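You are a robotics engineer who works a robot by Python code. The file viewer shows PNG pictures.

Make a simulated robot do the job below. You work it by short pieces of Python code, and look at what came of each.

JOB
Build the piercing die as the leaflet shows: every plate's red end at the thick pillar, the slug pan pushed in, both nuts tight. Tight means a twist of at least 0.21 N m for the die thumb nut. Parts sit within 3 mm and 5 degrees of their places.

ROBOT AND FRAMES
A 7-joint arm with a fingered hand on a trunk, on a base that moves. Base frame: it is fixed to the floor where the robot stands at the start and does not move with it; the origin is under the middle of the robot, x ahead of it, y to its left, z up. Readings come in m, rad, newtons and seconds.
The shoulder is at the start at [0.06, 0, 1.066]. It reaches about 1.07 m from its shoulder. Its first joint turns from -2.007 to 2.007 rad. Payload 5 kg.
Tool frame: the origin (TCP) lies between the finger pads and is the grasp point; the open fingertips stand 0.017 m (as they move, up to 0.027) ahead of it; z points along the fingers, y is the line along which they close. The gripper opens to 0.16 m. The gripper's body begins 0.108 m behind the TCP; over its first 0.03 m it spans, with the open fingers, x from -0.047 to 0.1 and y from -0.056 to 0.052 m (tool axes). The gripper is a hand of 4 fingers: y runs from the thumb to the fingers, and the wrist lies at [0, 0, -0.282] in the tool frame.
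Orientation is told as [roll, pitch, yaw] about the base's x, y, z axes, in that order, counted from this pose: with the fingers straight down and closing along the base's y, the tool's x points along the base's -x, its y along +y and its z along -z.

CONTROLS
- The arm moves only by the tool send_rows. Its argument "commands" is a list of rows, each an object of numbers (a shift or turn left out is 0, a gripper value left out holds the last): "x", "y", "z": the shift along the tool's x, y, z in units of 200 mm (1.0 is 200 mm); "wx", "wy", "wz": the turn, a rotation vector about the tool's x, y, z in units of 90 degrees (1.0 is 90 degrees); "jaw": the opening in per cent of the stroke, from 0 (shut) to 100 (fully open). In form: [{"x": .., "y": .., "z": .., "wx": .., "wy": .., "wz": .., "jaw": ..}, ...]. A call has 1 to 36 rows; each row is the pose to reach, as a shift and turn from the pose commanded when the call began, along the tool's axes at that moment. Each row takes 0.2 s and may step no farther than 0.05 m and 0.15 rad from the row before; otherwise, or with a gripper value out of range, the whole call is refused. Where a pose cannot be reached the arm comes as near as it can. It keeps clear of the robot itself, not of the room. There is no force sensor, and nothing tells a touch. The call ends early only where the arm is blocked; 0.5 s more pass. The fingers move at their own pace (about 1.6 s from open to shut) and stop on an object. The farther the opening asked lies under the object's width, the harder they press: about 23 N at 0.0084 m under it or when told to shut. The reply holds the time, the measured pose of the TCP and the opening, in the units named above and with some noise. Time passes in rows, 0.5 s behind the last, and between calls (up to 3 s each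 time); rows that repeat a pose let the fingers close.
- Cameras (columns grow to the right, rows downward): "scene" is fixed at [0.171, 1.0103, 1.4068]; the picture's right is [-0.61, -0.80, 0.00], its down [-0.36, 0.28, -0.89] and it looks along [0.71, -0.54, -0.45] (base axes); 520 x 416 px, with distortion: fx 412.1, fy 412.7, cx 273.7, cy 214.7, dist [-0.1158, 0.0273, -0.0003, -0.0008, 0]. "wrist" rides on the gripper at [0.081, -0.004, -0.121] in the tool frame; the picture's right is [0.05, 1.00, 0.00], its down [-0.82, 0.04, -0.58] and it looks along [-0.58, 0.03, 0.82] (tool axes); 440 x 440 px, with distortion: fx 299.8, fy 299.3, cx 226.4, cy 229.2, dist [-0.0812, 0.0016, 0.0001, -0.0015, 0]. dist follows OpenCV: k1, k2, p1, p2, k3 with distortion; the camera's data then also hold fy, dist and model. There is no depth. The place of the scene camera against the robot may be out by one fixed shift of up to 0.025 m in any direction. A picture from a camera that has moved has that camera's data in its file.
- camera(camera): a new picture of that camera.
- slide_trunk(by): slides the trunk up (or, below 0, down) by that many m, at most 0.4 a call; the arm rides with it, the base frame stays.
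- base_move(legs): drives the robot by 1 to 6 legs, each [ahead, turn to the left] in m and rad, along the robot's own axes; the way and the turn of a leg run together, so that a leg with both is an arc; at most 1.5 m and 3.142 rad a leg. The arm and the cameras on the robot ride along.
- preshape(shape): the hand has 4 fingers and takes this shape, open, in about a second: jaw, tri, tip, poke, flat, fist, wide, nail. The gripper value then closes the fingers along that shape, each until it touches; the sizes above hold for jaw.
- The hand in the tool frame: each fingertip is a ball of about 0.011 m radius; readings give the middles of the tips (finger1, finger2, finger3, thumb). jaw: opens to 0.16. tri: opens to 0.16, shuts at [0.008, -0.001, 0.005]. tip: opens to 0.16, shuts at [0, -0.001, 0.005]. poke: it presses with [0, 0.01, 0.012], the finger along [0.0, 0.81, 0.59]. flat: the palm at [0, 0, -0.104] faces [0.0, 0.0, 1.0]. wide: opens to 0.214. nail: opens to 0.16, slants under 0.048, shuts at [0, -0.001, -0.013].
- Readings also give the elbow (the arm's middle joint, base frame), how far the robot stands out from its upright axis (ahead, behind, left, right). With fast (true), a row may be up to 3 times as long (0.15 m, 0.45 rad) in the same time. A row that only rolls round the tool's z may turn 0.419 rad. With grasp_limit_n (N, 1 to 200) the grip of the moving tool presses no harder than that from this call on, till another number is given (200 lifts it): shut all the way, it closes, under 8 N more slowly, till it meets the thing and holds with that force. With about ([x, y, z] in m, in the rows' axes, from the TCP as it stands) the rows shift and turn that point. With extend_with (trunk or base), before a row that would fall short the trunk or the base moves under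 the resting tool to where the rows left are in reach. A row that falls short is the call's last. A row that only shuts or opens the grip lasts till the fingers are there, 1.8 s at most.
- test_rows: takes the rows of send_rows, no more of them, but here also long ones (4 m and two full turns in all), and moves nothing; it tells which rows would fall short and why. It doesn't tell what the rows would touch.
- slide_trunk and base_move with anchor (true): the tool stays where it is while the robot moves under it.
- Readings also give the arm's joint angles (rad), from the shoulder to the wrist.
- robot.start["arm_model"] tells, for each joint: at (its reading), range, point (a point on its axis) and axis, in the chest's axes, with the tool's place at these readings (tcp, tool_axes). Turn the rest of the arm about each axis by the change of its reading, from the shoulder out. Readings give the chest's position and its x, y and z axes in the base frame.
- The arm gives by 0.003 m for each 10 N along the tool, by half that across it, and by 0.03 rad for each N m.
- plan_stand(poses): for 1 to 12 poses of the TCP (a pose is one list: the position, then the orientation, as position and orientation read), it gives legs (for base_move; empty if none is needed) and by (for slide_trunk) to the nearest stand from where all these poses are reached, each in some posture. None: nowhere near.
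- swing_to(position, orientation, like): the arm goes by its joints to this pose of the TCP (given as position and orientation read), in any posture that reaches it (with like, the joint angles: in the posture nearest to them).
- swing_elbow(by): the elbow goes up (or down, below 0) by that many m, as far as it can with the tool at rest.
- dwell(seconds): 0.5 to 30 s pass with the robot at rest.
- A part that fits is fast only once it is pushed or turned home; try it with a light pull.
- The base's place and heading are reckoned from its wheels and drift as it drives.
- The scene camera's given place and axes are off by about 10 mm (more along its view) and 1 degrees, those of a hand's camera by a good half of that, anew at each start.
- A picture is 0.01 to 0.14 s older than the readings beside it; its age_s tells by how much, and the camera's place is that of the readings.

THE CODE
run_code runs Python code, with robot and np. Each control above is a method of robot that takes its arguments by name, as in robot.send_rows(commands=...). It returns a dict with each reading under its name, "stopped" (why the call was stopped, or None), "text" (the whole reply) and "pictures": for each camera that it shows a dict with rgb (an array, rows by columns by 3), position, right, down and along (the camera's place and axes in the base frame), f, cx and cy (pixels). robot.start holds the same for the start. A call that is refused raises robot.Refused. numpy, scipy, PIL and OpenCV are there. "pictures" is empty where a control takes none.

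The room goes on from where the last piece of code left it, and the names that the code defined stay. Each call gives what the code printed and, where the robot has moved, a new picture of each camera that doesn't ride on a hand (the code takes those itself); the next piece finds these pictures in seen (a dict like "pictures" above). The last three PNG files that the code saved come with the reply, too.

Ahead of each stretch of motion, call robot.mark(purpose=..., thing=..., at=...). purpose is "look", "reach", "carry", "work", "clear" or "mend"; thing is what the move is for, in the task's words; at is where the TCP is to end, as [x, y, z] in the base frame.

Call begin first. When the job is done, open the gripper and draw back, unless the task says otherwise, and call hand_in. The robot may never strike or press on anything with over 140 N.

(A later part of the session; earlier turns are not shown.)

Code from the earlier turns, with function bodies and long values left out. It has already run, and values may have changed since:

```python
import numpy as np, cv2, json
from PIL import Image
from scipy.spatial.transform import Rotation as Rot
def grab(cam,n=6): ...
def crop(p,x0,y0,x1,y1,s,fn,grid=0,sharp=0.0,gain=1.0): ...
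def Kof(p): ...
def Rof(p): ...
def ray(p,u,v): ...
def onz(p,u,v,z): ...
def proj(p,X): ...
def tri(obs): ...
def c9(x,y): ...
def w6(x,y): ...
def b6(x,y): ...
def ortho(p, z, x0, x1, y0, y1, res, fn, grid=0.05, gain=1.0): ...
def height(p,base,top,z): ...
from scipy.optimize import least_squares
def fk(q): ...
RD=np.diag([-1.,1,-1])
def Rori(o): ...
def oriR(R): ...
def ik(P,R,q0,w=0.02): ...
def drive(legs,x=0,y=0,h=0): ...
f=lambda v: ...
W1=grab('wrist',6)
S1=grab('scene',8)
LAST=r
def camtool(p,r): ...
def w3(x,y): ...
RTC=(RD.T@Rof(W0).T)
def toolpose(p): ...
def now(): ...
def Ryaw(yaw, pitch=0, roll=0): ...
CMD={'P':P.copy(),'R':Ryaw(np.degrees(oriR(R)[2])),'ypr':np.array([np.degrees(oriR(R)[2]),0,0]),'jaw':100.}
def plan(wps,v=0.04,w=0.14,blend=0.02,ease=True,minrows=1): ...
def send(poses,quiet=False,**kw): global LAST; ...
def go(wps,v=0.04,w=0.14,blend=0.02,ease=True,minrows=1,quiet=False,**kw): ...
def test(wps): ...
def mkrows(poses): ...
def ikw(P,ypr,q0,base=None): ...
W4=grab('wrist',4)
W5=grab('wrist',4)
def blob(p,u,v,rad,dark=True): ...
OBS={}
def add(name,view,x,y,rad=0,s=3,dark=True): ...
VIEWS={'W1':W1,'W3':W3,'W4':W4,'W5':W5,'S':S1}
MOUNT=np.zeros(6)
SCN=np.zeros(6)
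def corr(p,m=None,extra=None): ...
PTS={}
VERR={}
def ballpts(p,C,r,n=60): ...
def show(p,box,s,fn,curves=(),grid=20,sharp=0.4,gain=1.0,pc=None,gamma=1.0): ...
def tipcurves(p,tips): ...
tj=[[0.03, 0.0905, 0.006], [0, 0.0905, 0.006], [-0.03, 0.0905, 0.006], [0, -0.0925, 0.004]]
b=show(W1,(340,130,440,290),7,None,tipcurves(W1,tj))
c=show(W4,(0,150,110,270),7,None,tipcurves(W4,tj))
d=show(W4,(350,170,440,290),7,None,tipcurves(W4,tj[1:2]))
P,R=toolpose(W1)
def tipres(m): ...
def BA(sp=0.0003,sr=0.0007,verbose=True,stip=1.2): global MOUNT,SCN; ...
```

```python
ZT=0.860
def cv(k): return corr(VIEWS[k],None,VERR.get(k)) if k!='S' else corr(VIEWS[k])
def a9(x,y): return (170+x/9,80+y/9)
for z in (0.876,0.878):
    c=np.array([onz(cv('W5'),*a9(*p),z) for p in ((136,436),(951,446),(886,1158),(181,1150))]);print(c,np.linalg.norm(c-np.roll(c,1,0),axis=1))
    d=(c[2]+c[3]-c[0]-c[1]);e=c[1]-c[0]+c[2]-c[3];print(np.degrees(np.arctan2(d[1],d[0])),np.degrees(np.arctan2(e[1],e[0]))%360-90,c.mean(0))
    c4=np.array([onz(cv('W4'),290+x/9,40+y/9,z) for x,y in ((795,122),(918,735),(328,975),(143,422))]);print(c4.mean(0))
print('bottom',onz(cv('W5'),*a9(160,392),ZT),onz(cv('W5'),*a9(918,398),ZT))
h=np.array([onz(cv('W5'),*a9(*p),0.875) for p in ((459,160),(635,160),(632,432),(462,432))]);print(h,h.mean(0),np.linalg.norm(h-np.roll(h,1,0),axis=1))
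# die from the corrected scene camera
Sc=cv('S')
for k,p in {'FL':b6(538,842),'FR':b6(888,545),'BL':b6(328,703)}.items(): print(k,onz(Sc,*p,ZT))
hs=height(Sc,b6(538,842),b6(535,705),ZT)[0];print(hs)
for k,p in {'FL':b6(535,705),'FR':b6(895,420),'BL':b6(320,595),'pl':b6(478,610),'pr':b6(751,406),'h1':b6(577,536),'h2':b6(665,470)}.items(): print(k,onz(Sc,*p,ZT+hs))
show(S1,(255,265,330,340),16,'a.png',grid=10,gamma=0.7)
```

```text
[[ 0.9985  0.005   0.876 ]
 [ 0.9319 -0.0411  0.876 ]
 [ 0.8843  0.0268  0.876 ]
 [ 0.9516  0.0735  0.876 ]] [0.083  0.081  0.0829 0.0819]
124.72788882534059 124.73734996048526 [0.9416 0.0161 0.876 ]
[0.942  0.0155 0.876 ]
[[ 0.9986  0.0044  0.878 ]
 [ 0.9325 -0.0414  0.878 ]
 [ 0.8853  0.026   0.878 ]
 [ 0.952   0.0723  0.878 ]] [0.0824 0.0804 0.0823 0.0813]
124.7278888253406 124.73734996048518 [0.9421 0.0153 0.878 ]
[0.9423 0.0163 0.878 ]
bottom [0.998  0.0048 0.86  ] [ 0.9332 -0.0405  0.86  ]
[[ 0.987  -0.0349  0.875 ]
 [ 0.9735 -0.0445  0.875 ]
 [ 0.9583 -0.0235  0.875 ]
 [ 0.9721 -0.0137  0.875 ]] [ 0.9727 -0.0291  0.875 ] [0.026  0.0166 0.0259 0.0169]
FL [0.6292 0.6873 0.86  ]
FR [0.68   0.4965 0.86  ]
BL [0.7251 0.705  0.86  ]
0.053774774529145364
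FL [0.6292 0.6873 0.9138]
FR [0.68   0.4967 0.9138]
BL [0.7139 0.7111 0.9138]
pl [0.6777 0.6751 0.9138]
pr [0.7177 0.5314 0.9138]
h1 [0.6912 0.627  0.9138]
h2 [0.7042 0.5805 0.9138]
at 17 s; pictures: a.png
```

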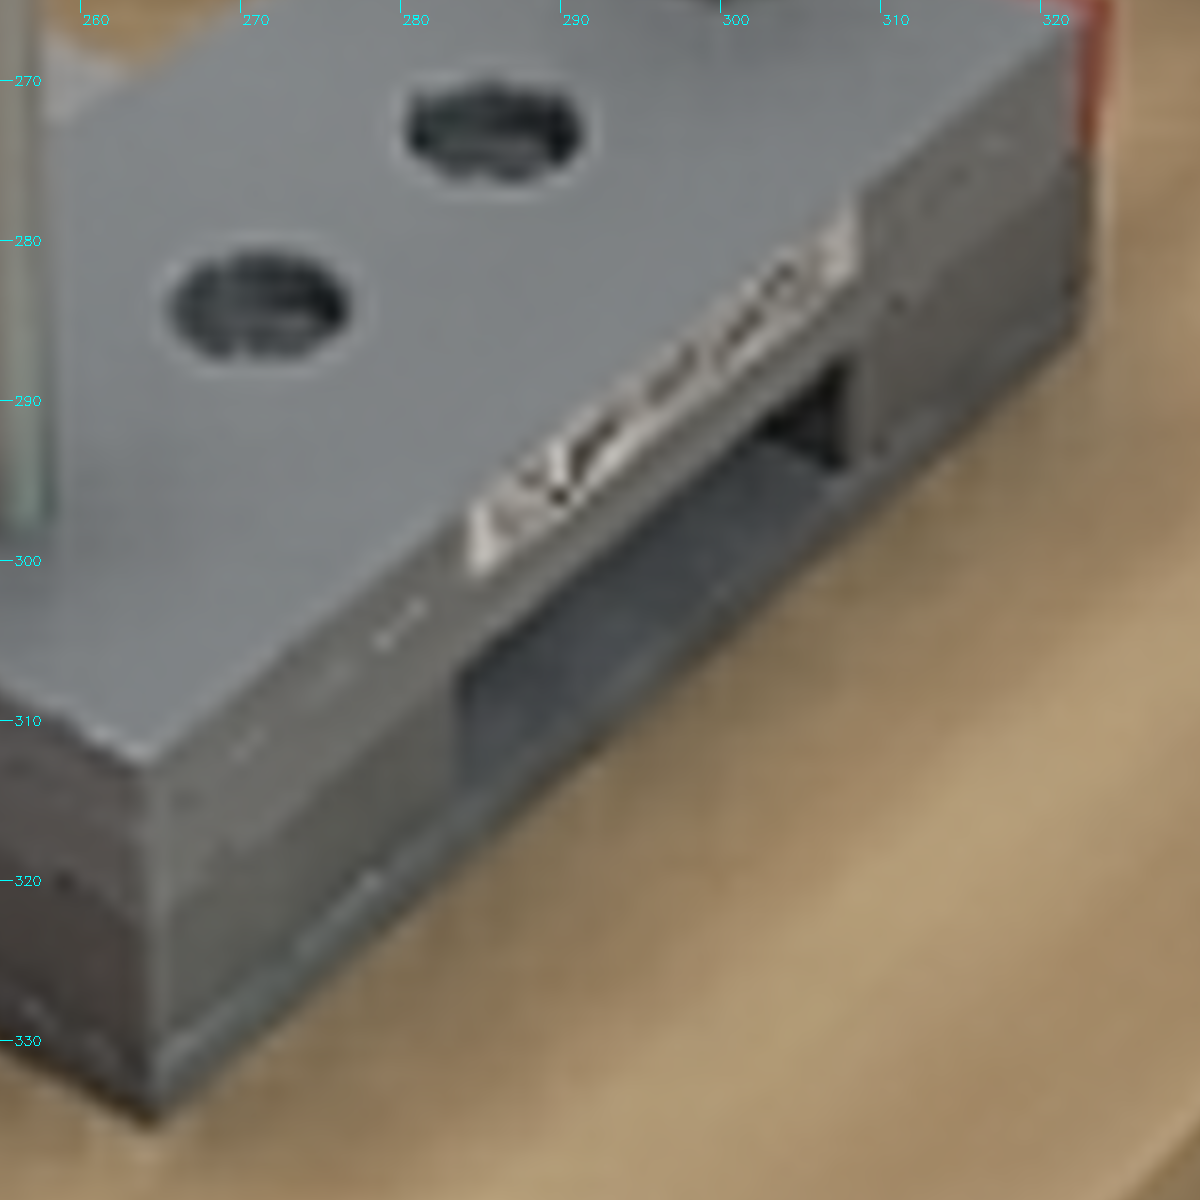

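```python
G=np.array([0.9741,-0.0312])
robot.mark(purpose='reach',thing='slug pan',at=[G[0],G[1],0.878])
go([([G[0],G[1],0.95],[-235.3],19),([G[0],G[1],0.903],None,19)],v=0.022)
W6=grab('wrist',4);S6=grab('scene',3);VIEWS['W6']=W6
def box(c,yaw,L,W,z0,z1):
    a=np.radians(yaw);u=np.array([np.cos(a),np.sin(a),0]);v=np.array([-u[1],u[0],0]);c=np.r_[c[:2],0]
    q=[c+u*L/2*i+v*W/2*j for i,j in ((1,1),(1,-1),(-1,-1),(-1,1),(1,1))]
    return [np.array([p+[0,0,z] for p in q]) for z in (z0,z1)]
def tipc(p,r=None):
    r=LAST if r is None else r
    P,R=toolpose(p);return [(ballpts(corr(p),P+R@np.array(t),rr),(255,0,255)) for t,rr in zip(r['fingertips'],(.011,.011,.011,.013))]
show(W6,(60,80,400,400),4,'a.png',box([0.9422,0.0158],124.73,0.082,0.081,0.86,0.878)+box([0.9727,-0.0291],124.73,0.027,0.016,0.863,0.875)+tipc(W6))
show(S6,(330,90,460,220),8,'b.png')
```

```text
t 19.2 cmd [ 0.9741 -0.0312  0.903 ] [-235.3    0.     0. ] | err mm [-0.9  1.8 -0.1] rot mrad [1.1 4.1 3.5] gap 0.0609
   q [0.415, 1.18, -0.623, 0.866, 0.178, 1.475, 1.452] tips [[0.0297, 0.1249, -0.0151], [0.0, 0.0317, 0.0059], [-0.0304, 0.1252, -0.0153], [0.0003, -0.0522, 0.0043]] read-cam [ 0.8 -1.8  0.6]
at 20 s; pictures: scene, a.png, b.png
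```

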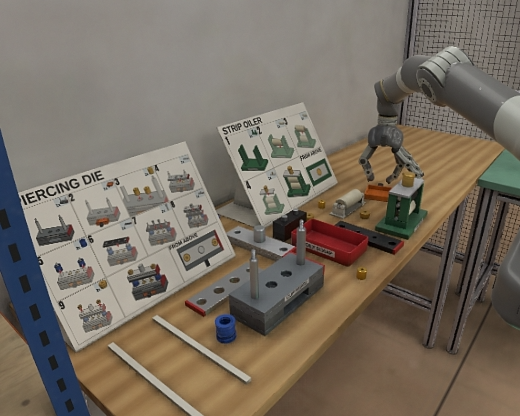

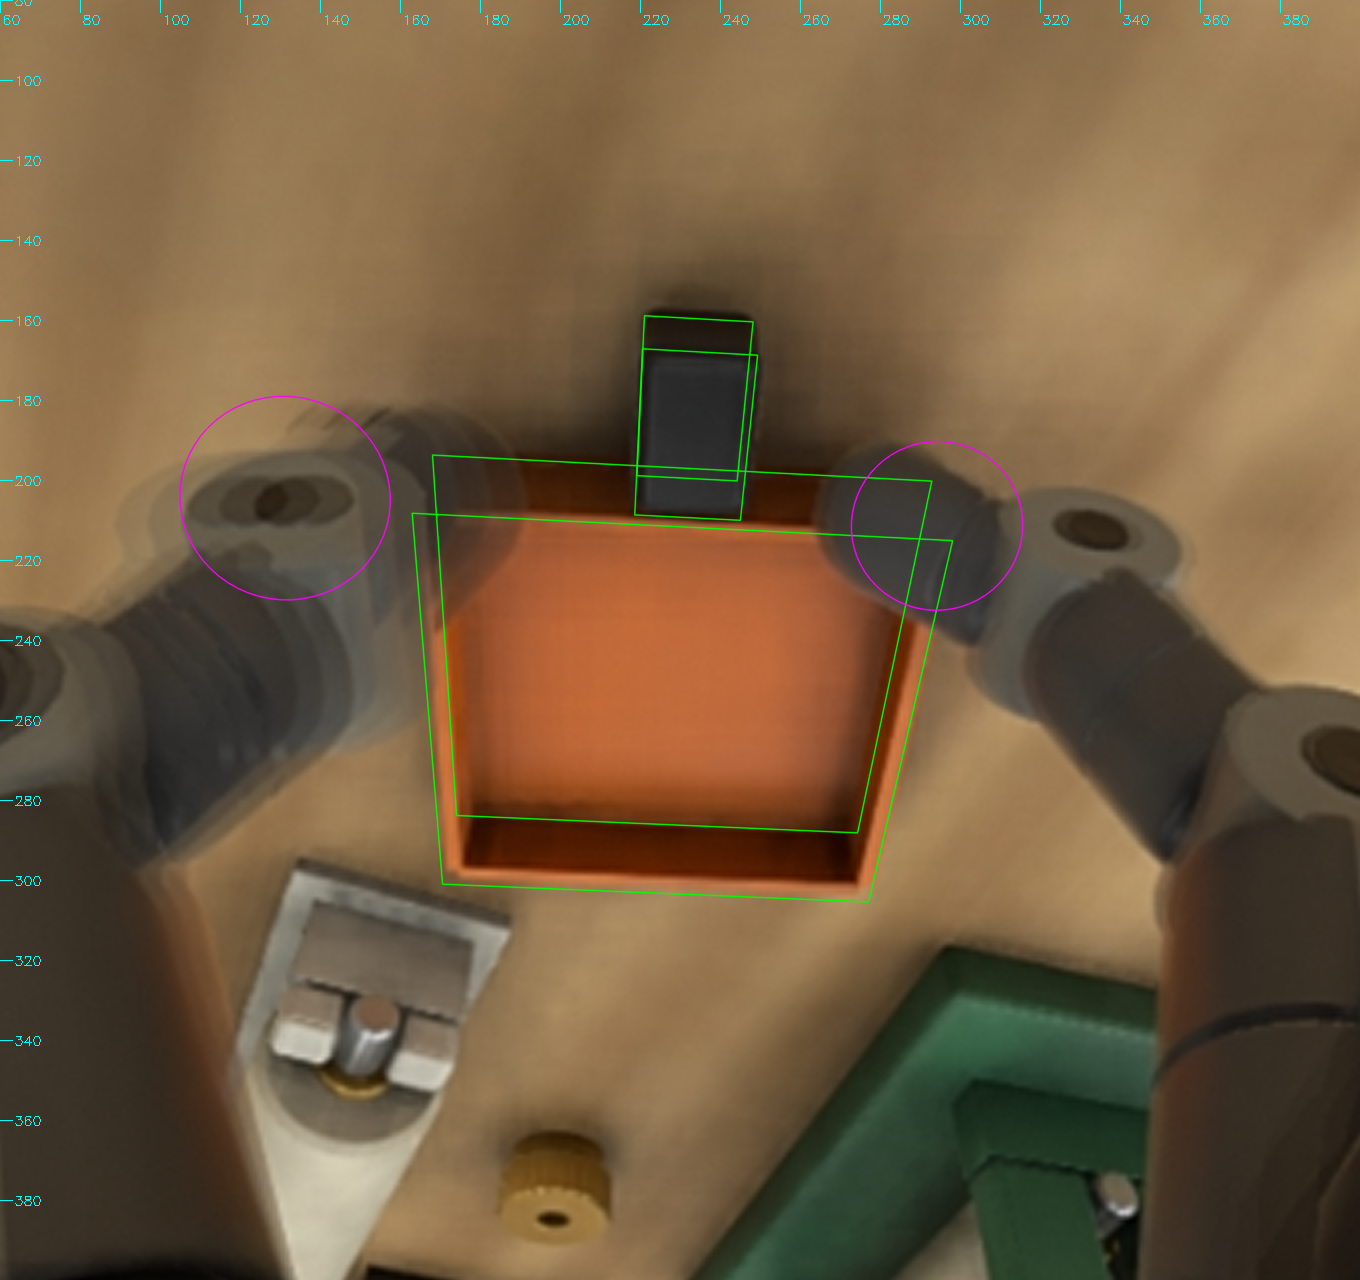

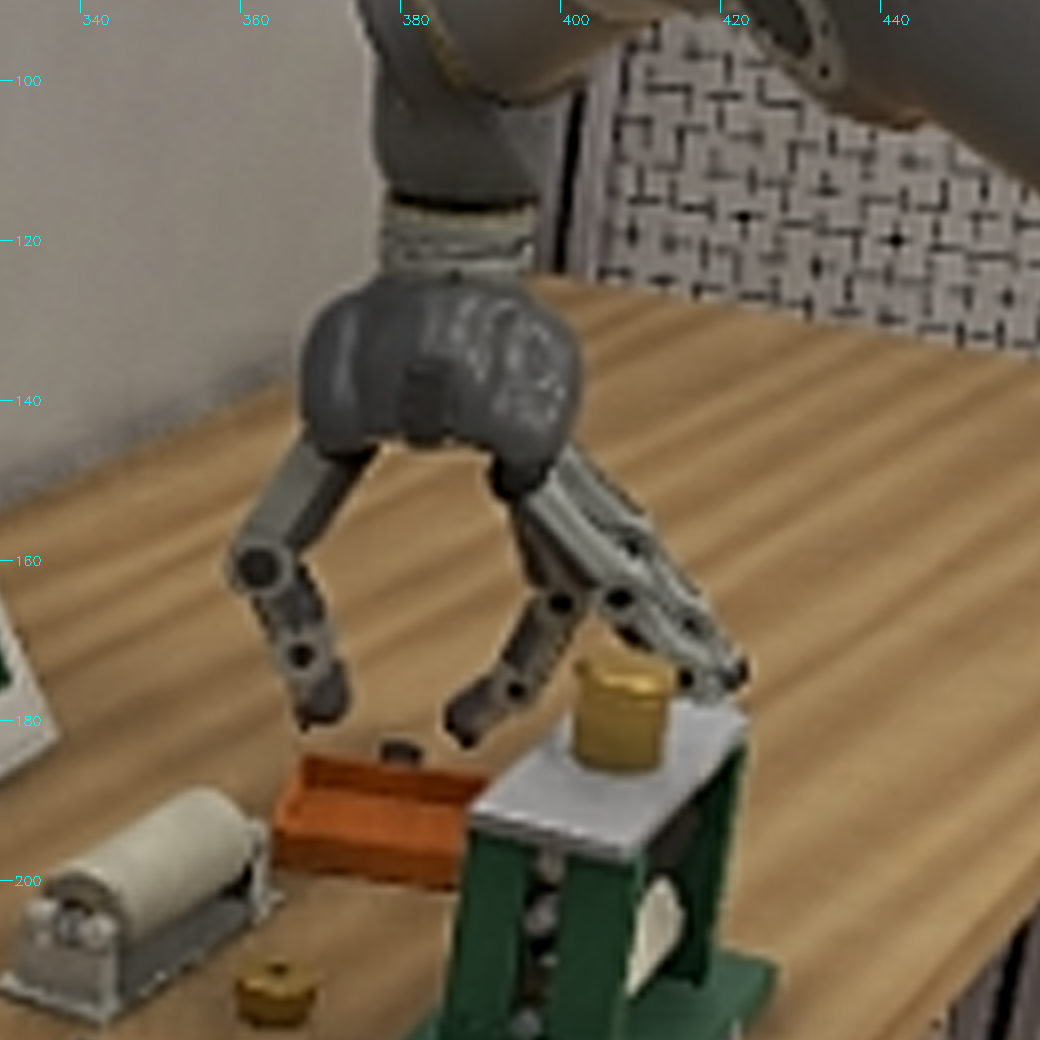

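```python
def grab(cam,n=4,settle=True):
    if settle:
        prev=None
        for i in range(12):
            r=robot.camera(camera='wrist');p=r['pictures']['wrist']
            if prev is not None and np.abs(p['position']-prev['position']).max()<1e-6 and np.abs(cv2.GaussianBlur(p['rgb'].astype(np.float32)-prev['rgb'],(0,0),3)).max()<9: break
            prev=p
    ps=[robot.camera(camera=cam)['pictures'][cam] for _ in range(n)]
    p=dict(ps[-1]); p['rgb']=np.mean([q['rgb'].astype(float) for q in ps],0)
    for k in('position','right','down','along'): p[k]=np.mean([q[k] for q in ps],0)
    return p
W6=grab('wrist',4);S6=grab('scene',6,False);VIEWS['W6']=W6
P,R=toolpose(W6);print(P,(P-CMD['P'])*1000,Rot.from_matrix(R@CMD['R'].T).as_rotvec()*1000)
tips=[[0.03,0.125,-0.015],[0,0.0262,0.006],[-0.03,0.125,-0.015],[0,-0.0282,0.004]]
show(W6,(100,120,360,320),5,'a.png',box([0.9422,0.0158],124.73,0.082,0.081,0.86,0.878)+box([0.9727,-0.0291],124.73,0.027,0.016,0.863,0.875)+tipc(W6,{'fingertips':tips}))
def toolgrid(P,R,x=0):
    cs=[]
    for y in np.arange(-0.1,0.141,0.02): cs.append((np.array([P+R@[x,y,-0.14],P+R@[x,y,0.02]]),(0,200,200) if abs(y)>1e-6 else (255,0,0)))
    for z in np.arange(-0.14,0.021,0.02): cs.append((np.array([P+R@[x,-0.1,z],P+R@[x,0.14,z]]),(0,200,200) if abs(z)>1e-6 else (255,0,0)))
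    return cs
show(S6,(345,115,440,200),13,'b.png',toolgrid(P,R)+tipc(W6,{'fingertips':tips}))
```

```text
[ 0.9733 -0.0294  0.903 ] [-0.8172  1.7739 -0.0275] [1.0521 4.1167 3.4129]
at 20 s; pictures: a.png, b.png
```

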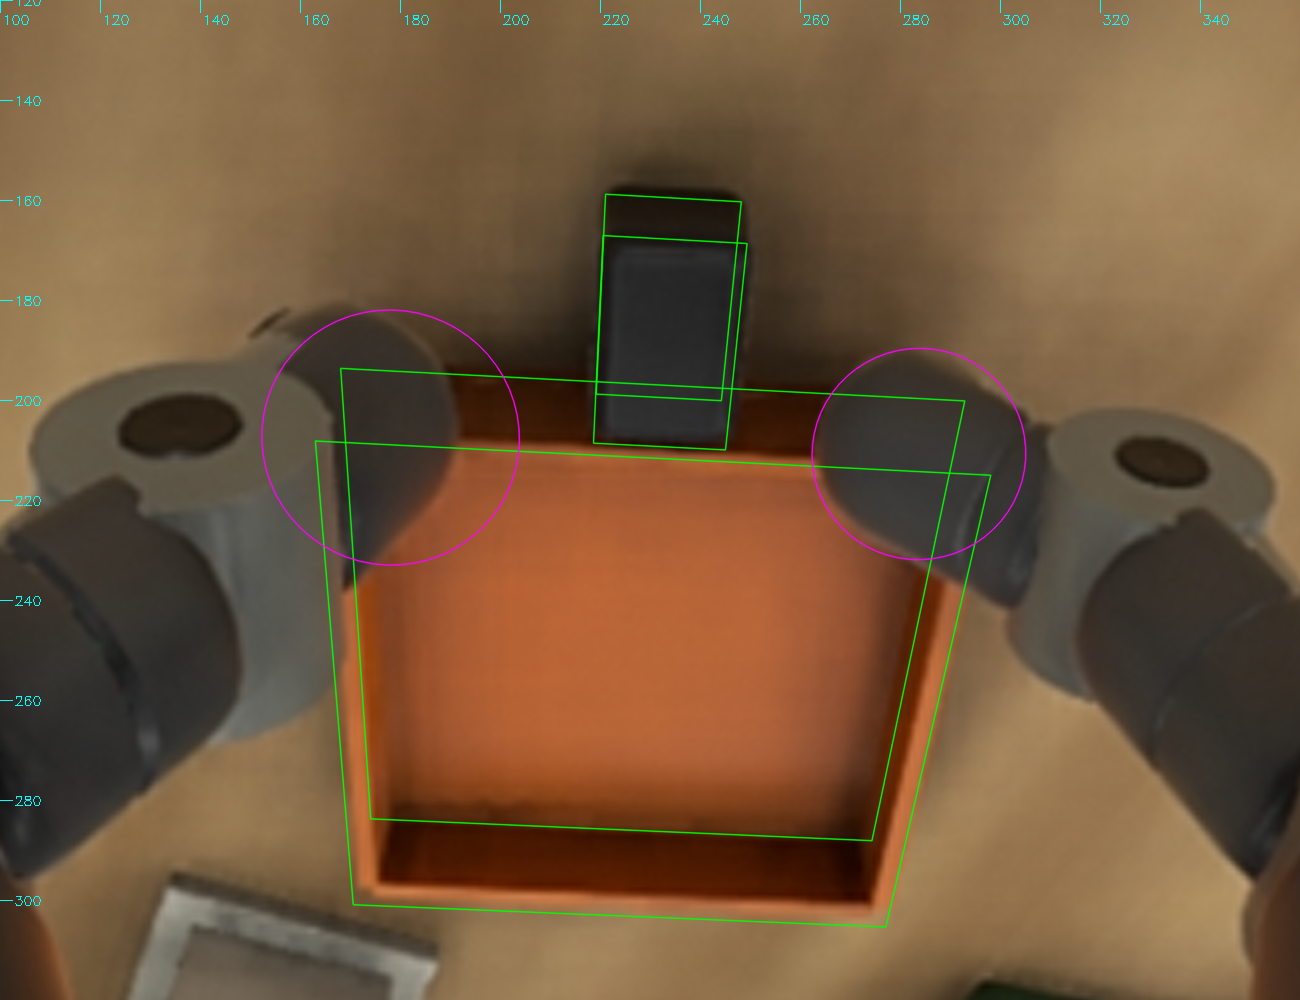

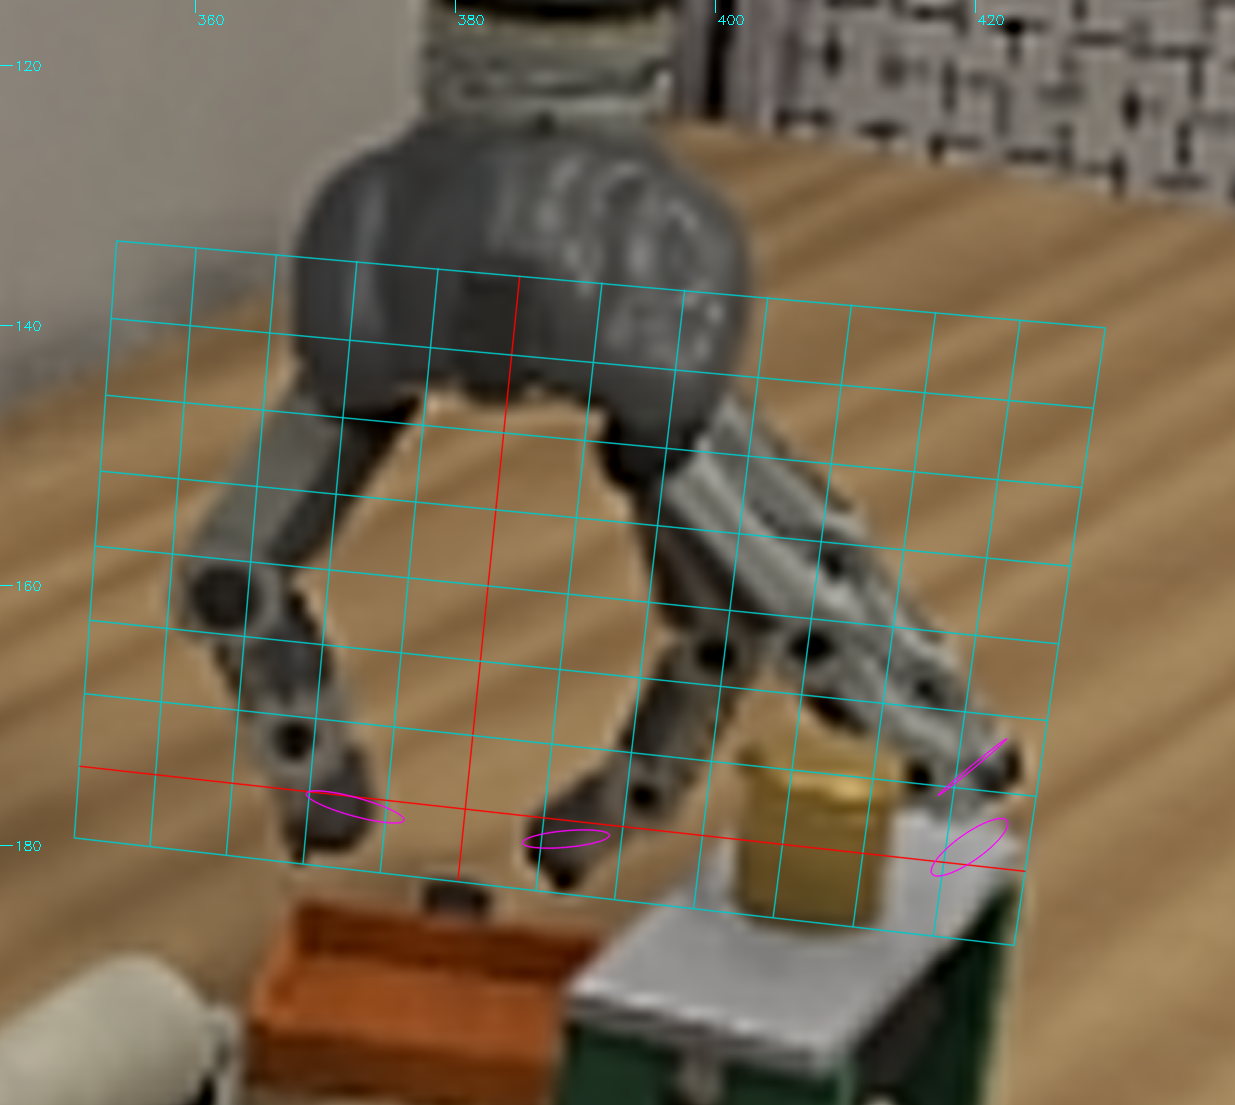

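```python
def tipc(p,r=None,cam=None):
    r=LAST if r is None else r
    P,R=toolpose(p);cam=corr(p) if cam is None else cam
    return [(ballpts(cam,P+R@np.array(t),rr),(255,0,255)) for t,rr in zip(r['fingertips'],(.011,.011,.011,.013))]
def bias():
    P,R=now();return P-CMD['P']
b=bias()
go([(np.r_[G,0.878]-b,[-235.45],19)],v=0.009)
Wa=grab('wrist',3)
def grip(j=0,**kw):
    return send([(CMD['P'].copy(),CMD['ypr'].copy(),j)],**kw)
show(Wa,(100,120,360,360),4,'a.png',box([0.9422,0.0158],124.73,0.082,0.081,0.86,0.878)+box([0.9727,-0.0291],124.73,0.027,0.016,0.863,0.875)+tipc(Wa))
```

```text
t 21.0 cmd [ 0.9749 -0.033   0.878 ] [-235.45    0.      0.  ] | err mm [ 0.   1.8 -1.4] rot mrad [2.  2.  1.1] gap 0.0307
   q [0.424, 1.218, -0.613, 0.853, 0.202, 1.438, 1.47] tips [[0.0302, 0.1248, -0.0151], [-0.0005, 0.0245, 0.0062], [-0.0301, 0.124, -0.0151], [-0.0009, -0.0271, 0.0043]] read-cam [ 1.3 -0.9  2.2]
at 21 s; pictures: scene, a.png
```

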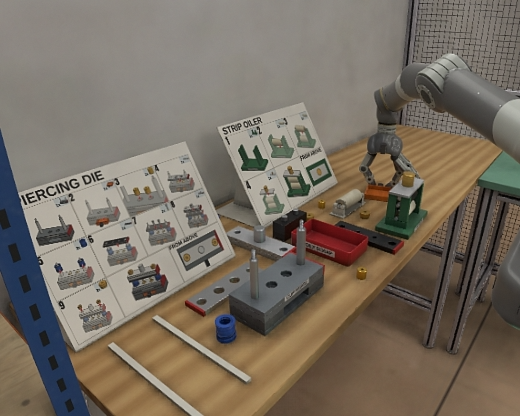

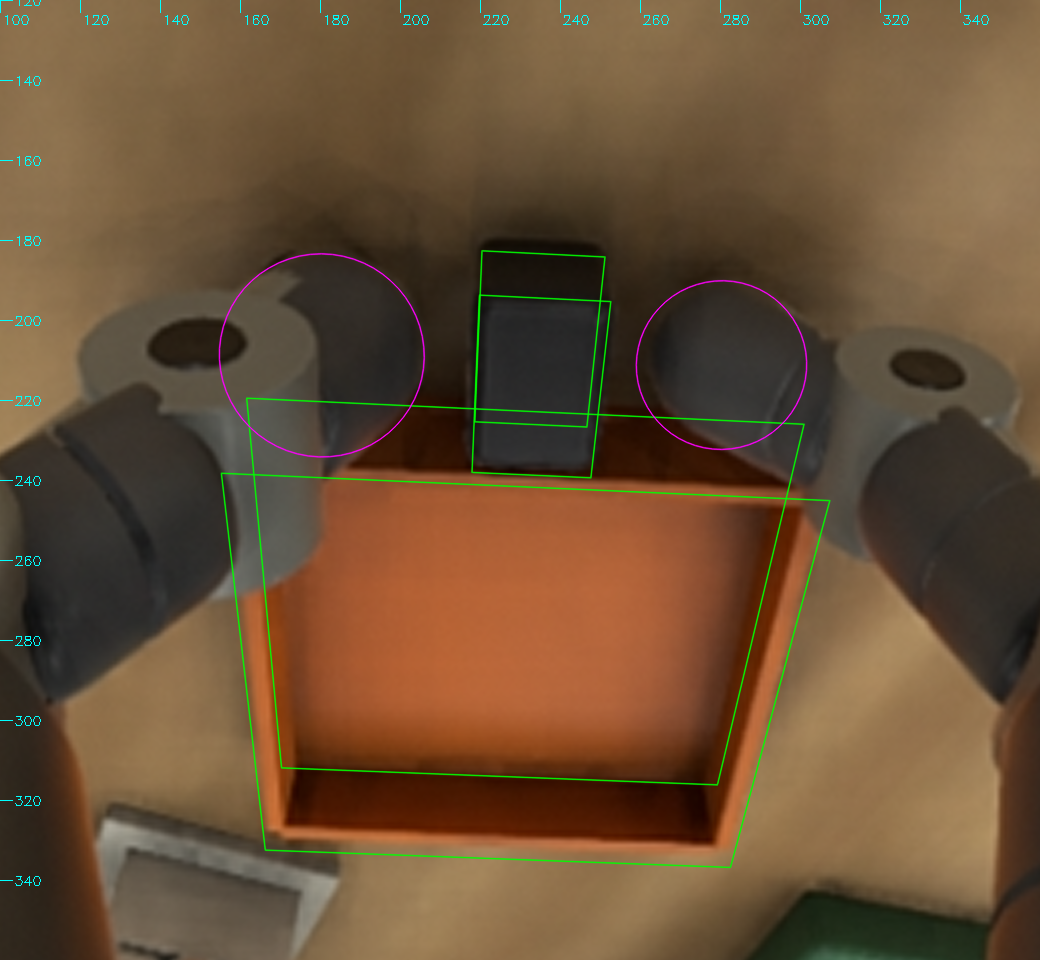

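```python
grip(0)
Wb=grab('wrist',3)
robot.mark(purpose='carry',thing='slug pan',at=[0.61,0.58,0.887])
go([(CMD['P']+[0,0,0.035],None,0)],v=0.012)
Wc=grab('wrist',4);Sc_=grab('scene',4,False)
a=show(Wb,(140,160,330,360),4,None,tipc(Wb));b=show(Wc,(140,160,330,360),4,None,tipc(Wc))
Image.fromarray(np.hstack([a,b])).save('a.png')
show(Sc_,(345,135,425,215),12,'b.png')
```

```text
t 21.7 cmd [ 0.9749 -0.033   0.878 ] [-235.45    0.      0.  ] | err mm [ 0.7  0.2 -0.8] rot mrad [ 2.7 -1.4  0.8] gap 0.0192
   q [0.426, 1.216, -0.613, 0.857, 0.204, 1.435, 1.466] tips [[0.0302, 0.1248, -0.0151], [-0.0009, 0.0185, 0.0061], [-0.0301, 0.124, -0.0151], [0.0008, -0.0232, 0.0035]] read-cam [ 0.1 -0.5  2.1]
t 23.4 cmd [ 0.9749 -0.033   0.913 ] [-235.45    0.      0.  ] | err mm [ 1.1  0.1 -0.6] rot mrad [-0.8  1.6  0.1] gap 0.0155
   q [0.422, 1.176, -0.627, 0.845, 0.168, 1.497, 1.452] tips [[0.0301, 0.0953, 0.004], [0.0004, 0.0147, 0.0059], [-0.0303, 0.0951, 0.0043], [-0.0005, -0.0205, 0.0032]] read-cam [ 0.9 -1.2  1.6]
at 23 s; pictures: scene, a.png, b.png
```

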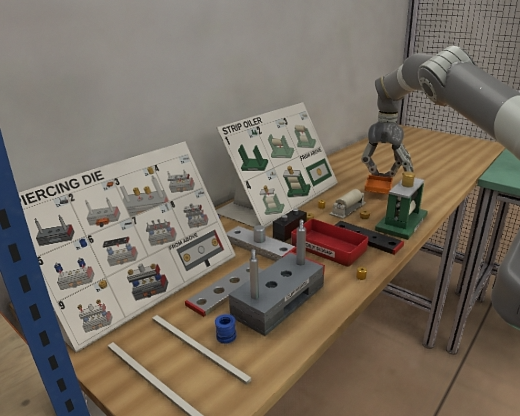

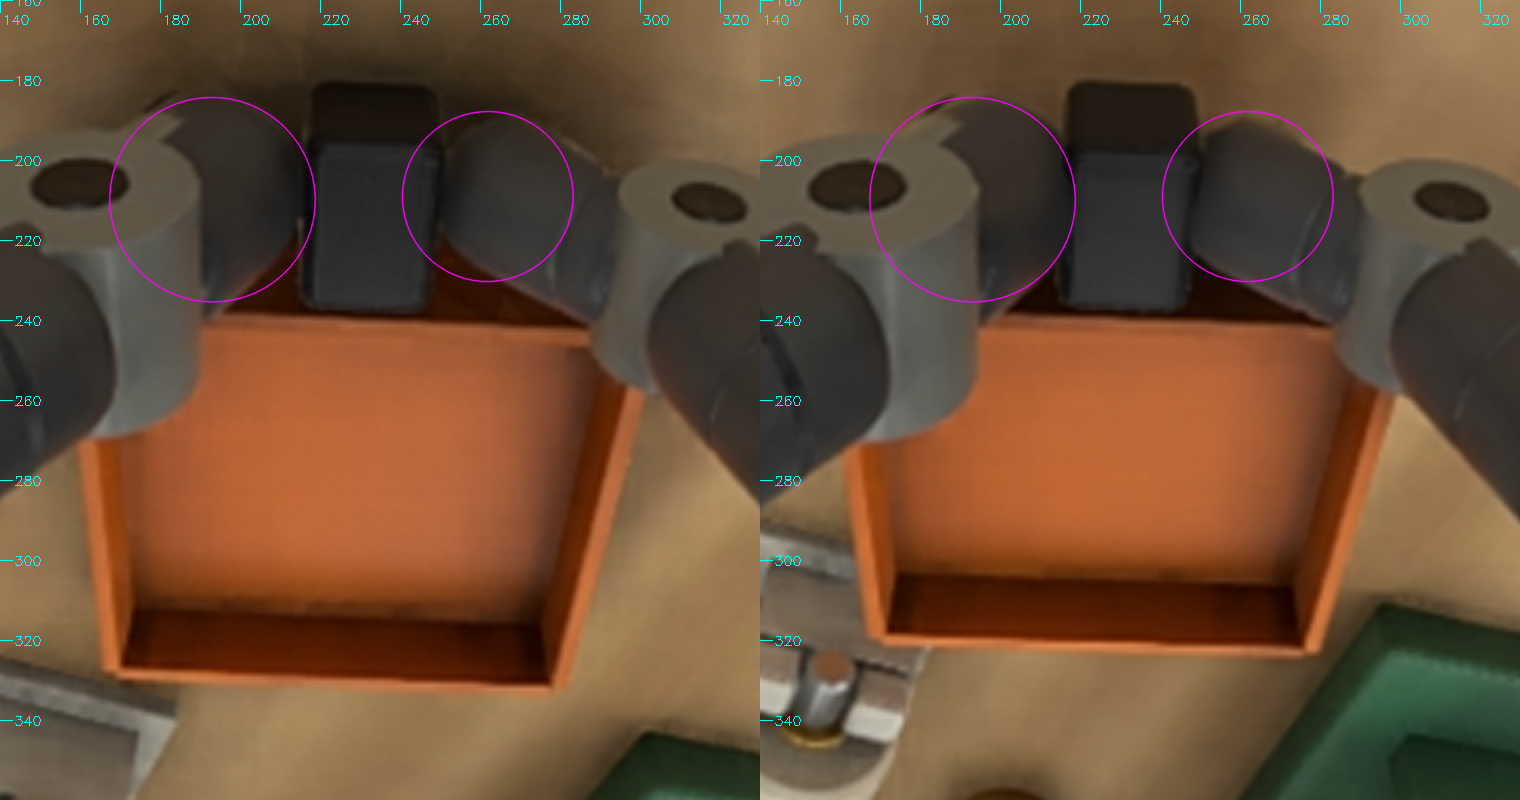

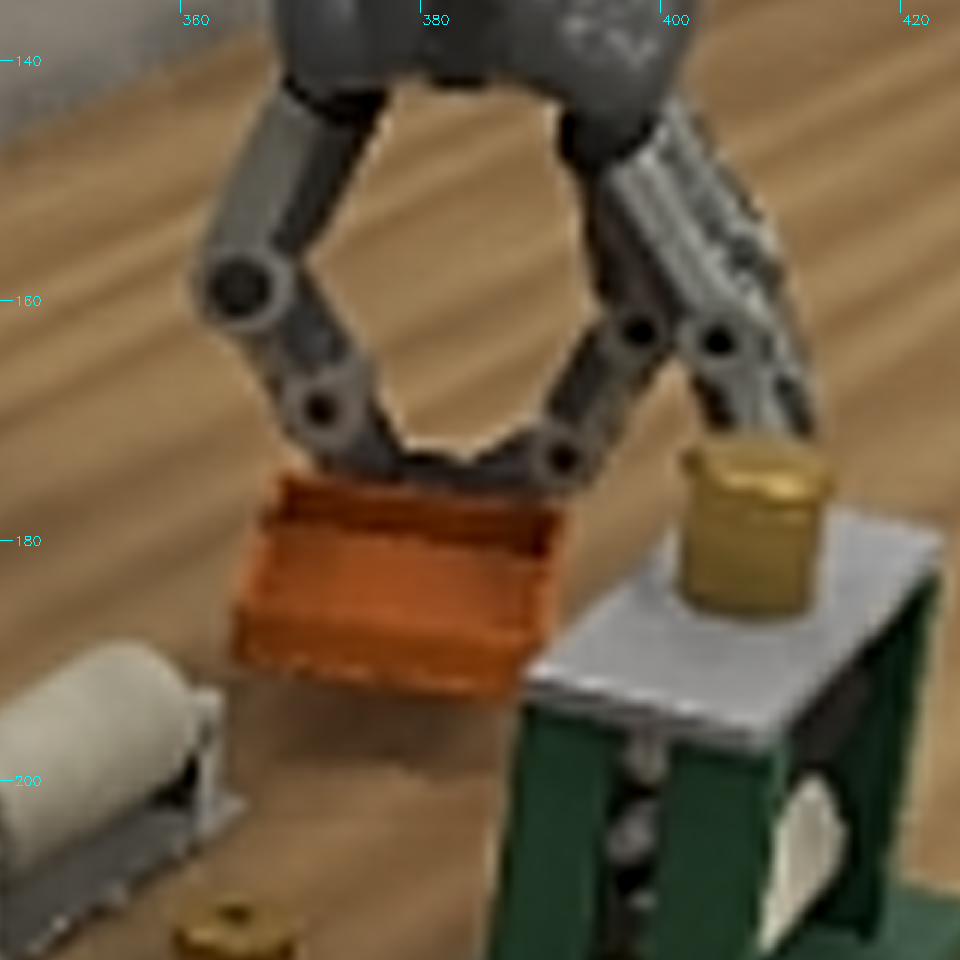

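```python
DH=15.3;nD=np.array([np.cos(np.radians(DH)),np.sin(np.radians(DH)),0]);lD=np.array([-nD[1],nD[0],0])
FACE=np.array([0.6533,0.5914,0])
pre=FACE-0.13*nD
wps=[([0.965,-0.02,1.03],[-232],0),([0.86,0.12,1.10],[-170],0),([0.64,0.40,1.09],[-55],0),(pre+[0,0,1.03],[DH,4],0)]
test(wps+[(pre+[0,0,0.89],[DH,6],0)])
robot.mark(purpose='carry',thing='slug pan',at=list(FACE-0.05*nD+[0,0,0.887]))
go(wps,v=0.035,w=0.145,blend=0.06)
W7=grab('wrist',4);S7=grab('scene',4,False);VIEWS['W7']=W7
crop(W7,0,0,440,440,3,'a.png',grid=20,sharp=0.4)
show(S7,(240,60,440,300),5,'b.png')
```

```text
every row is in reach
fingertips at the last pose, as now bent (base frame): [[0.476, 0.64, 0.883], [0.526, 0.571, 0.884], [0.533, 0.656, 0.889], [0.535, 0.537, 0.887]]
t 30.7 cmd [0.5279 0.5571 1.03  ] [15.3  4.   0. ] | err mm [-1.4 -1.7 -3.1] rot mrad [ 2.6  4.5 -3.2] gap 0.0155
   q [-0.456, 0.003, 0.218, 2.327, -0.286, 0.885, -1.107] tips [[0.0296, 0.0941, 0.0048], [-0.0006, 0.0152, 0.0048], [-0.03, 0.0947, 0.0048], [0.0002, -0.0191, 0.0027]] read-cam [ 1.3 -1.2  2. ]
at 31 s; pictures: scene, a.png, b.png
```

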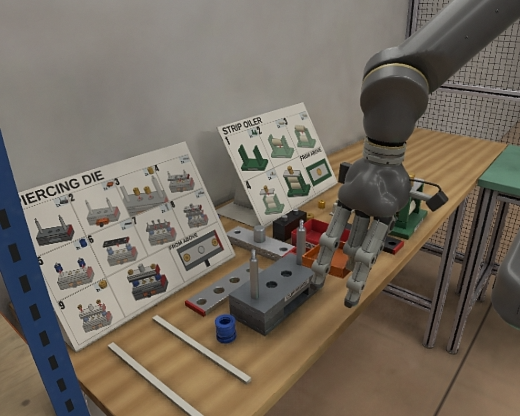

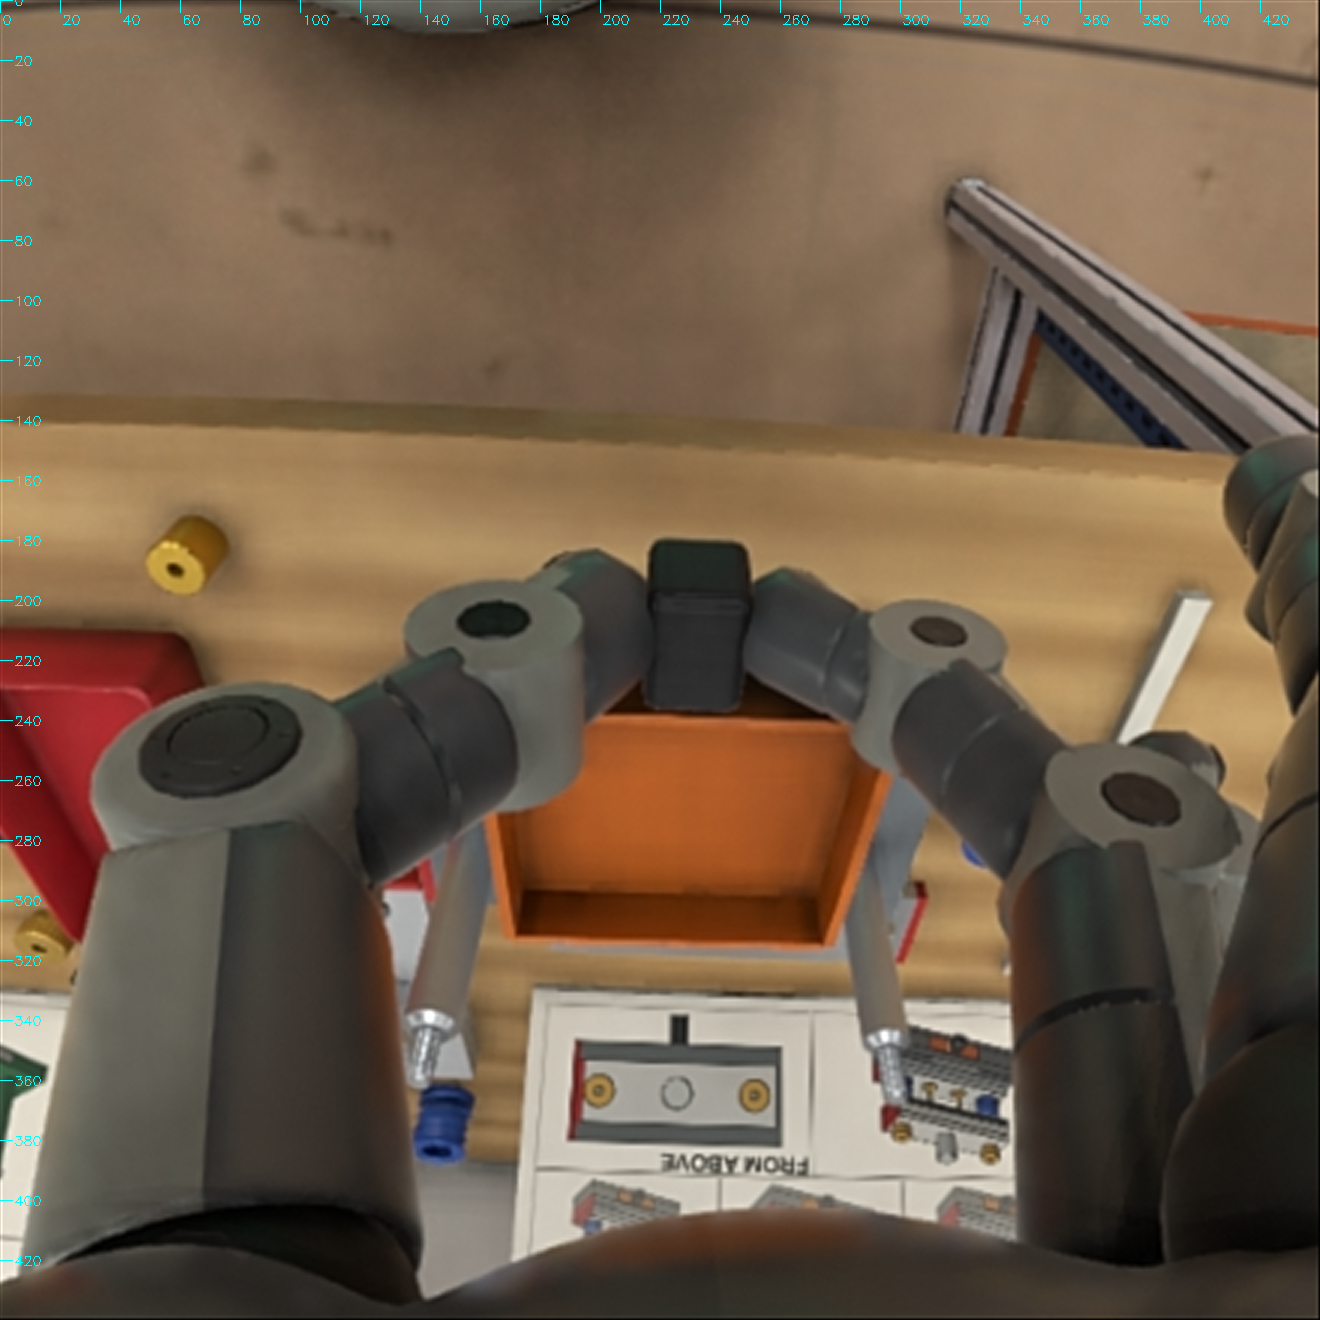

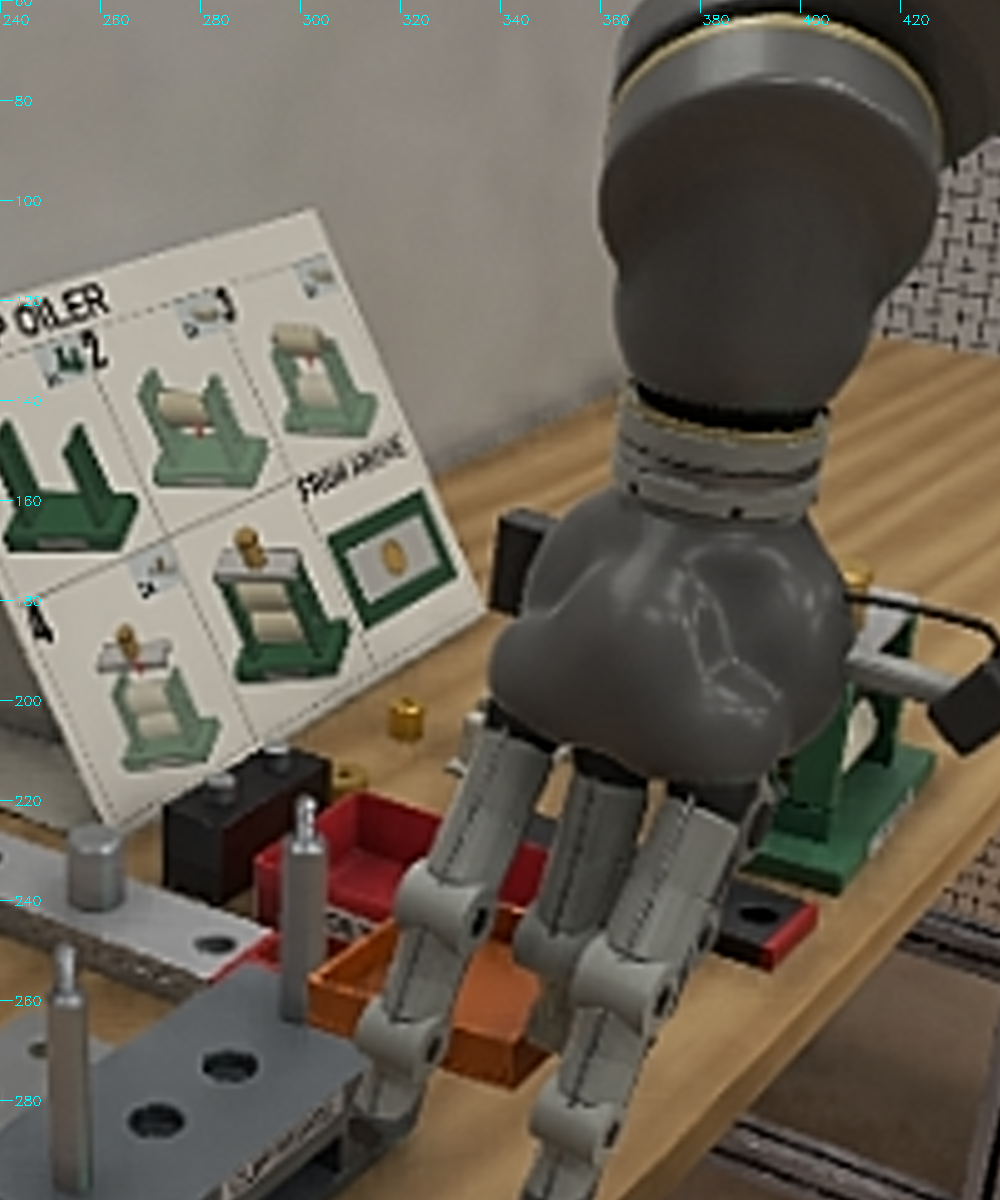

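```python
from scipy.ndimage import map_coordinates
def seg3(a,b,n=14,t0=0.06,t1=0.94):
    a=np.array(a,float);b=np.array(b,float);return a+(b-a)*np.linspace(t0,t1,n)[:,None]
def circ(c,r,a0=0,a1=360,n=40,R=None):
    t=np.radians(np.linspace(a0,a1,n));q=np.stack([r*np.cos(t),r*np.sin(t),0*t],1)
    return np.array(c,float)+(q if R is None else q@R.T)
def findedges(img,uv,rad,minmag=3.0,sig=None):
    t=np.gradient(uv,axis=0);t/=np.linalg.norm(t,axis=1)[:,None]+1e-12;n=np.stack([-t[:,1],t[:,0]],1)
    s=np.arange(-rad-1,rad+1.01,0.2);prof=0
    for o in(-0.7,0,0.7):
        q=uv[:,None]+n[:,None]*s[None,:,None]+t[:,None]*o
        prof=prof+np.stack([map_coordinates(img[...,c],[q[...,1],q[...,0]],order=3,prefilter=False,mode='nearest') for c in range(3)],-1)/3
    g=np.linalg.norm(np.gradient(prof,axis=1),axis=2)/0.2
    gw=g*np.exp(-0.5*(s/(sig or rad*0.9))**2)
    pk=np.zeros_like(g,bool);pk[:,1:-1]=(g[:,1:-1]>=g[:,:-2])&(g[:,1:-1]>g[:,2:])
    gw=np.where(pk&(np.abs(s)<=rad),gw,0);i=np.clip(gw.argmax(1),1,len(s)-2);k=np.arange(len(uv))
    a,b,c=g[k,i-1],g[k,i],g[k,i+1];off=s[i]+0.2*0.5*(a-c)/(a-2*b+c-1e-9)
    ok=(gw.max(1)>0)&(b>minmag)&(uv[:,0]>1)&(uv[:,1]>1)&(uv[:,0]<img.shape[1]-2)&(uv[:,1]<img.shape[0]-2)
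    return uv+n*off[:,None],n,ok
def edgefit(cams,model,x0,prior=None,rads=(3,2,1.5,1.2),minmag=3.0,quiet=False):
    """cams: list of corrected pictures; model(x,i)-> list of polylines for cam i"""
    x=np.array(x0,float);x00=x.copy()
    for rad in rads:
        E=[[findedges(c['rgb'],proj(c,L),rad,minmag) for L in model(x,i)] for i,c in enumerate(cams)]
        def f(x,det=False):
            res=[]
            for i,c in enumerate(cams):
                for L,(q,n,ok) in zip(model(x,i),E[i]): res.append((((proj(c,L)-q)*n).sum(1))[ok]/0.3)
            if det: return res
            if prior is not None: res.append((x-x00)/np.array(prior))
            return np.concatenate(res)
        s=least_squares(f,x,loss='cauchy',f_scale=1.5,x_scale='jac');x=s.x
    if not quiet:
        try: sd=np.sqrt(np.diag(np.linalg.inv(s.jac.T@s.jac)))
        except: sd=None
        print('fit',x,'sd',sd);print('  med res px',[(len(r),round(float(np.median(r))*0.3,2)) if len(r) else None for r in f(x,True)])
    return x
def place(Ls,P,R): return [P+L@R.T for L in Ls]
# pan model: origin mid of rear wall at bottom, +x to far end
def panL(L=0.082,W=0.080,H=0.018,hw=0.008,hl=0.027,h1=0.015,h0=0.002,t=0.003,sel=None):
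    return [seg3([L,-W/2,H],[L,W/2,H]),seg3([L,-W/2,H],[0.04,-W/2,H]),seg3([L,W/2,H],[0.04,W/2,H]),seg3([0,-0.017,H],[0,0.022,H]),
      seg3([-hl,-0.005,h0],[-hl,0.005,h0],6),seg3([-hl,-hw,h0+0.002],[-hl,-hw,h1-0.002],4),seg3([-hl,hw,h0+0.002],[-hl,hw,h1-0.002],4),seg3([L-t,-0.035,H],[L-t,0.035,H]),seg3([L-t,-0.035,0.002],[L-t,0.035,0.002])]
def panfull(x,i):
    L,W,H=x[3:6];Rz=Rot.from_euler('z',x[2],degrees=True).as_matrix()
    c=[[0,-W/2,H],[L,-W/2,H],[L,W/2,H],[0,W/2,H]]
    Ls=[seg3(c[1],c[2]),seg3(c[1],c[0],t1=0.94 if i<2 else 0.5),seg3(c[2],c[3],t1=0.94 if i<2 else 0.5),seg3(c[0],c[3],t0=0.06 if i<2 else 0.3,t1=0.94 if i<2 else 0.8)]
    if i==0: Ls[1]=seg3([0,-W/2,0],[L,-W/2,0]);Ls[0]=seg3([L,-W/2,0],[L,W/2,0])
    if i==1: Ls+=[seg3([0,-W/2,0],[0,-0.012,0],6),seg3([0,0.012,0],[0,W/2,0],6)]
    return place(Ls,np.array([x[0],x[1],x[6]]),Rz)
xp=edgefit([cv('W4'),cv('W5'),corr(W6),corr(Wa)],panfull,[0.9655,-0.0179,124.73,0.082,0.081,0.018,0.86],prior=[.01,.01,5,.005,.005,.003,.003],rads=(2,1.5,1.2))
def panmodel(x,i,p=None):
    return place(panL(*xp[3:6]),x[:3],Rot.from_euler('ZYX',x[3:6],degrees=True).as_matrix())
xb=edgefit([corr(Wb)],panmodel,[xp[0],xp[1],xp[6],xp[2],0,0],prior=[.003,.003,.001,3,1,1])
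def intool(p,x):
    P,R=toolpose(p);Ro=Rot.from_euler('ZYX',x[3:6],degrees=True).as_matrix();return R.T@(x[:3]-P),R.T@Ro
def fromtool(p,t,Rt):
    P,R=toolpose(p);return np.r_[P+R@t,Rot.from_matrix(R@Rt).as_euler('ZYX',degrees=True)]
t,Rt=intool(Wb,xb);print(t,Rot.from_matrix(RD.T@Rt).as_euler('ZYX',degrees=True))
def droop(t,Rt,deg):
    c=np.array([0,0,0.006]);Rr=Rot.from_euler('y',deg,degrees=True).as_matrix();return c+Rr@(t-c),Rr@Rt
for Wx,d in((Wc,4.5),(W7,8.5)):
    x=edgefit([corr(Wx)],panmodel,fromtool(Wx,*droop(t,Rt,d)),prior=[.002,.002,.002,3,5,3])
    t2,Rt2=intool(Wx,x);print(t2,Rot.from_matrix(RD.T@Rt2).as_euler('ZYX',degrees=True))
show(W7,(120,160,340,380),6,'a.png',panmodel(x,0))
Sx=corr(S7);Ro=Rot.from_euler('ZYX',x[3:6],degrees=True).as_matrix()
show(S7,(290,225,370,295),12,'b.png',place(box([xp[3]/2,0],0,xp[3],xp[4],0,xp[5]),x[:3],Ro))
```

```text
fit [  0.9652  -0.018  124.7115   0.0825   0.0808   0.0177   0.858 ] sd [0.0001 0.0001 0.0781 0.0001 0.0001 0.0003 0.0003]
  med res px [(11, 0.03), (14, -0.12), (13, -0.38), (14, 0.75), (14, -0.13), (14, 0.05), (14, 0.12), (14, -0.18), (6, -0.2), (6, 0.06), (13, -0.04), (14, -0.38), (14, -0.71), (12, -0.26), (10, 0.98), (14, 0.09), (14, 0.46), (14, 0.27)]
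fit [  0.9666  -0.0191   0.8588 124.7923   0.6605   0.1956] sd [0.0001 0.0001 0.0002 0.0472 0.0966 0.1491]
  med res px [(13, -0.25), (14, -0.1), (14, 0.02), (14, -0.08), (6, 0.22), (4, 0.06), (4, -0.07), (14, 0.07), (6, 0.87)]
[-0.0163 -0.0003  0.0185] [0.1956 0.7443 0.35  ]
fit [  0.9686  -0.0203   0.894  124.7659   5.951   -0.4903] sd [0.0001 0.0001 0.0002 0.0621 0.0901 0.1573]
  med res px [(14, -0.24), (14, -0.04), (14, 0.04), (14, -0.06), (6, 0.05), (4, -0.56), (4, 0.25), (14, 0.06), (6, 0.9)]
[-0.0146 -0.001   0.0184] [ 0.1975  5.968  -0.593 ]
fit [ 0.5396  0.5578  1.0103 15.0636  7.1537 -1.2488] sd [0.0002 0.0001 0.0002 0.0664 0.1047 0.2431]
  med res px [(14, 0.41), (14, 0.08), (14, -0.05), (14, 0.0), (6, -0.03), (4, -0.83), (4, 0.26), (2, -1.15), (13, -0.44)]
[-0.0121 -0.0012  0.0175] [-0.0806 10.9433 -1.4658]
at 31 s; pictures: a.png, b.png
```

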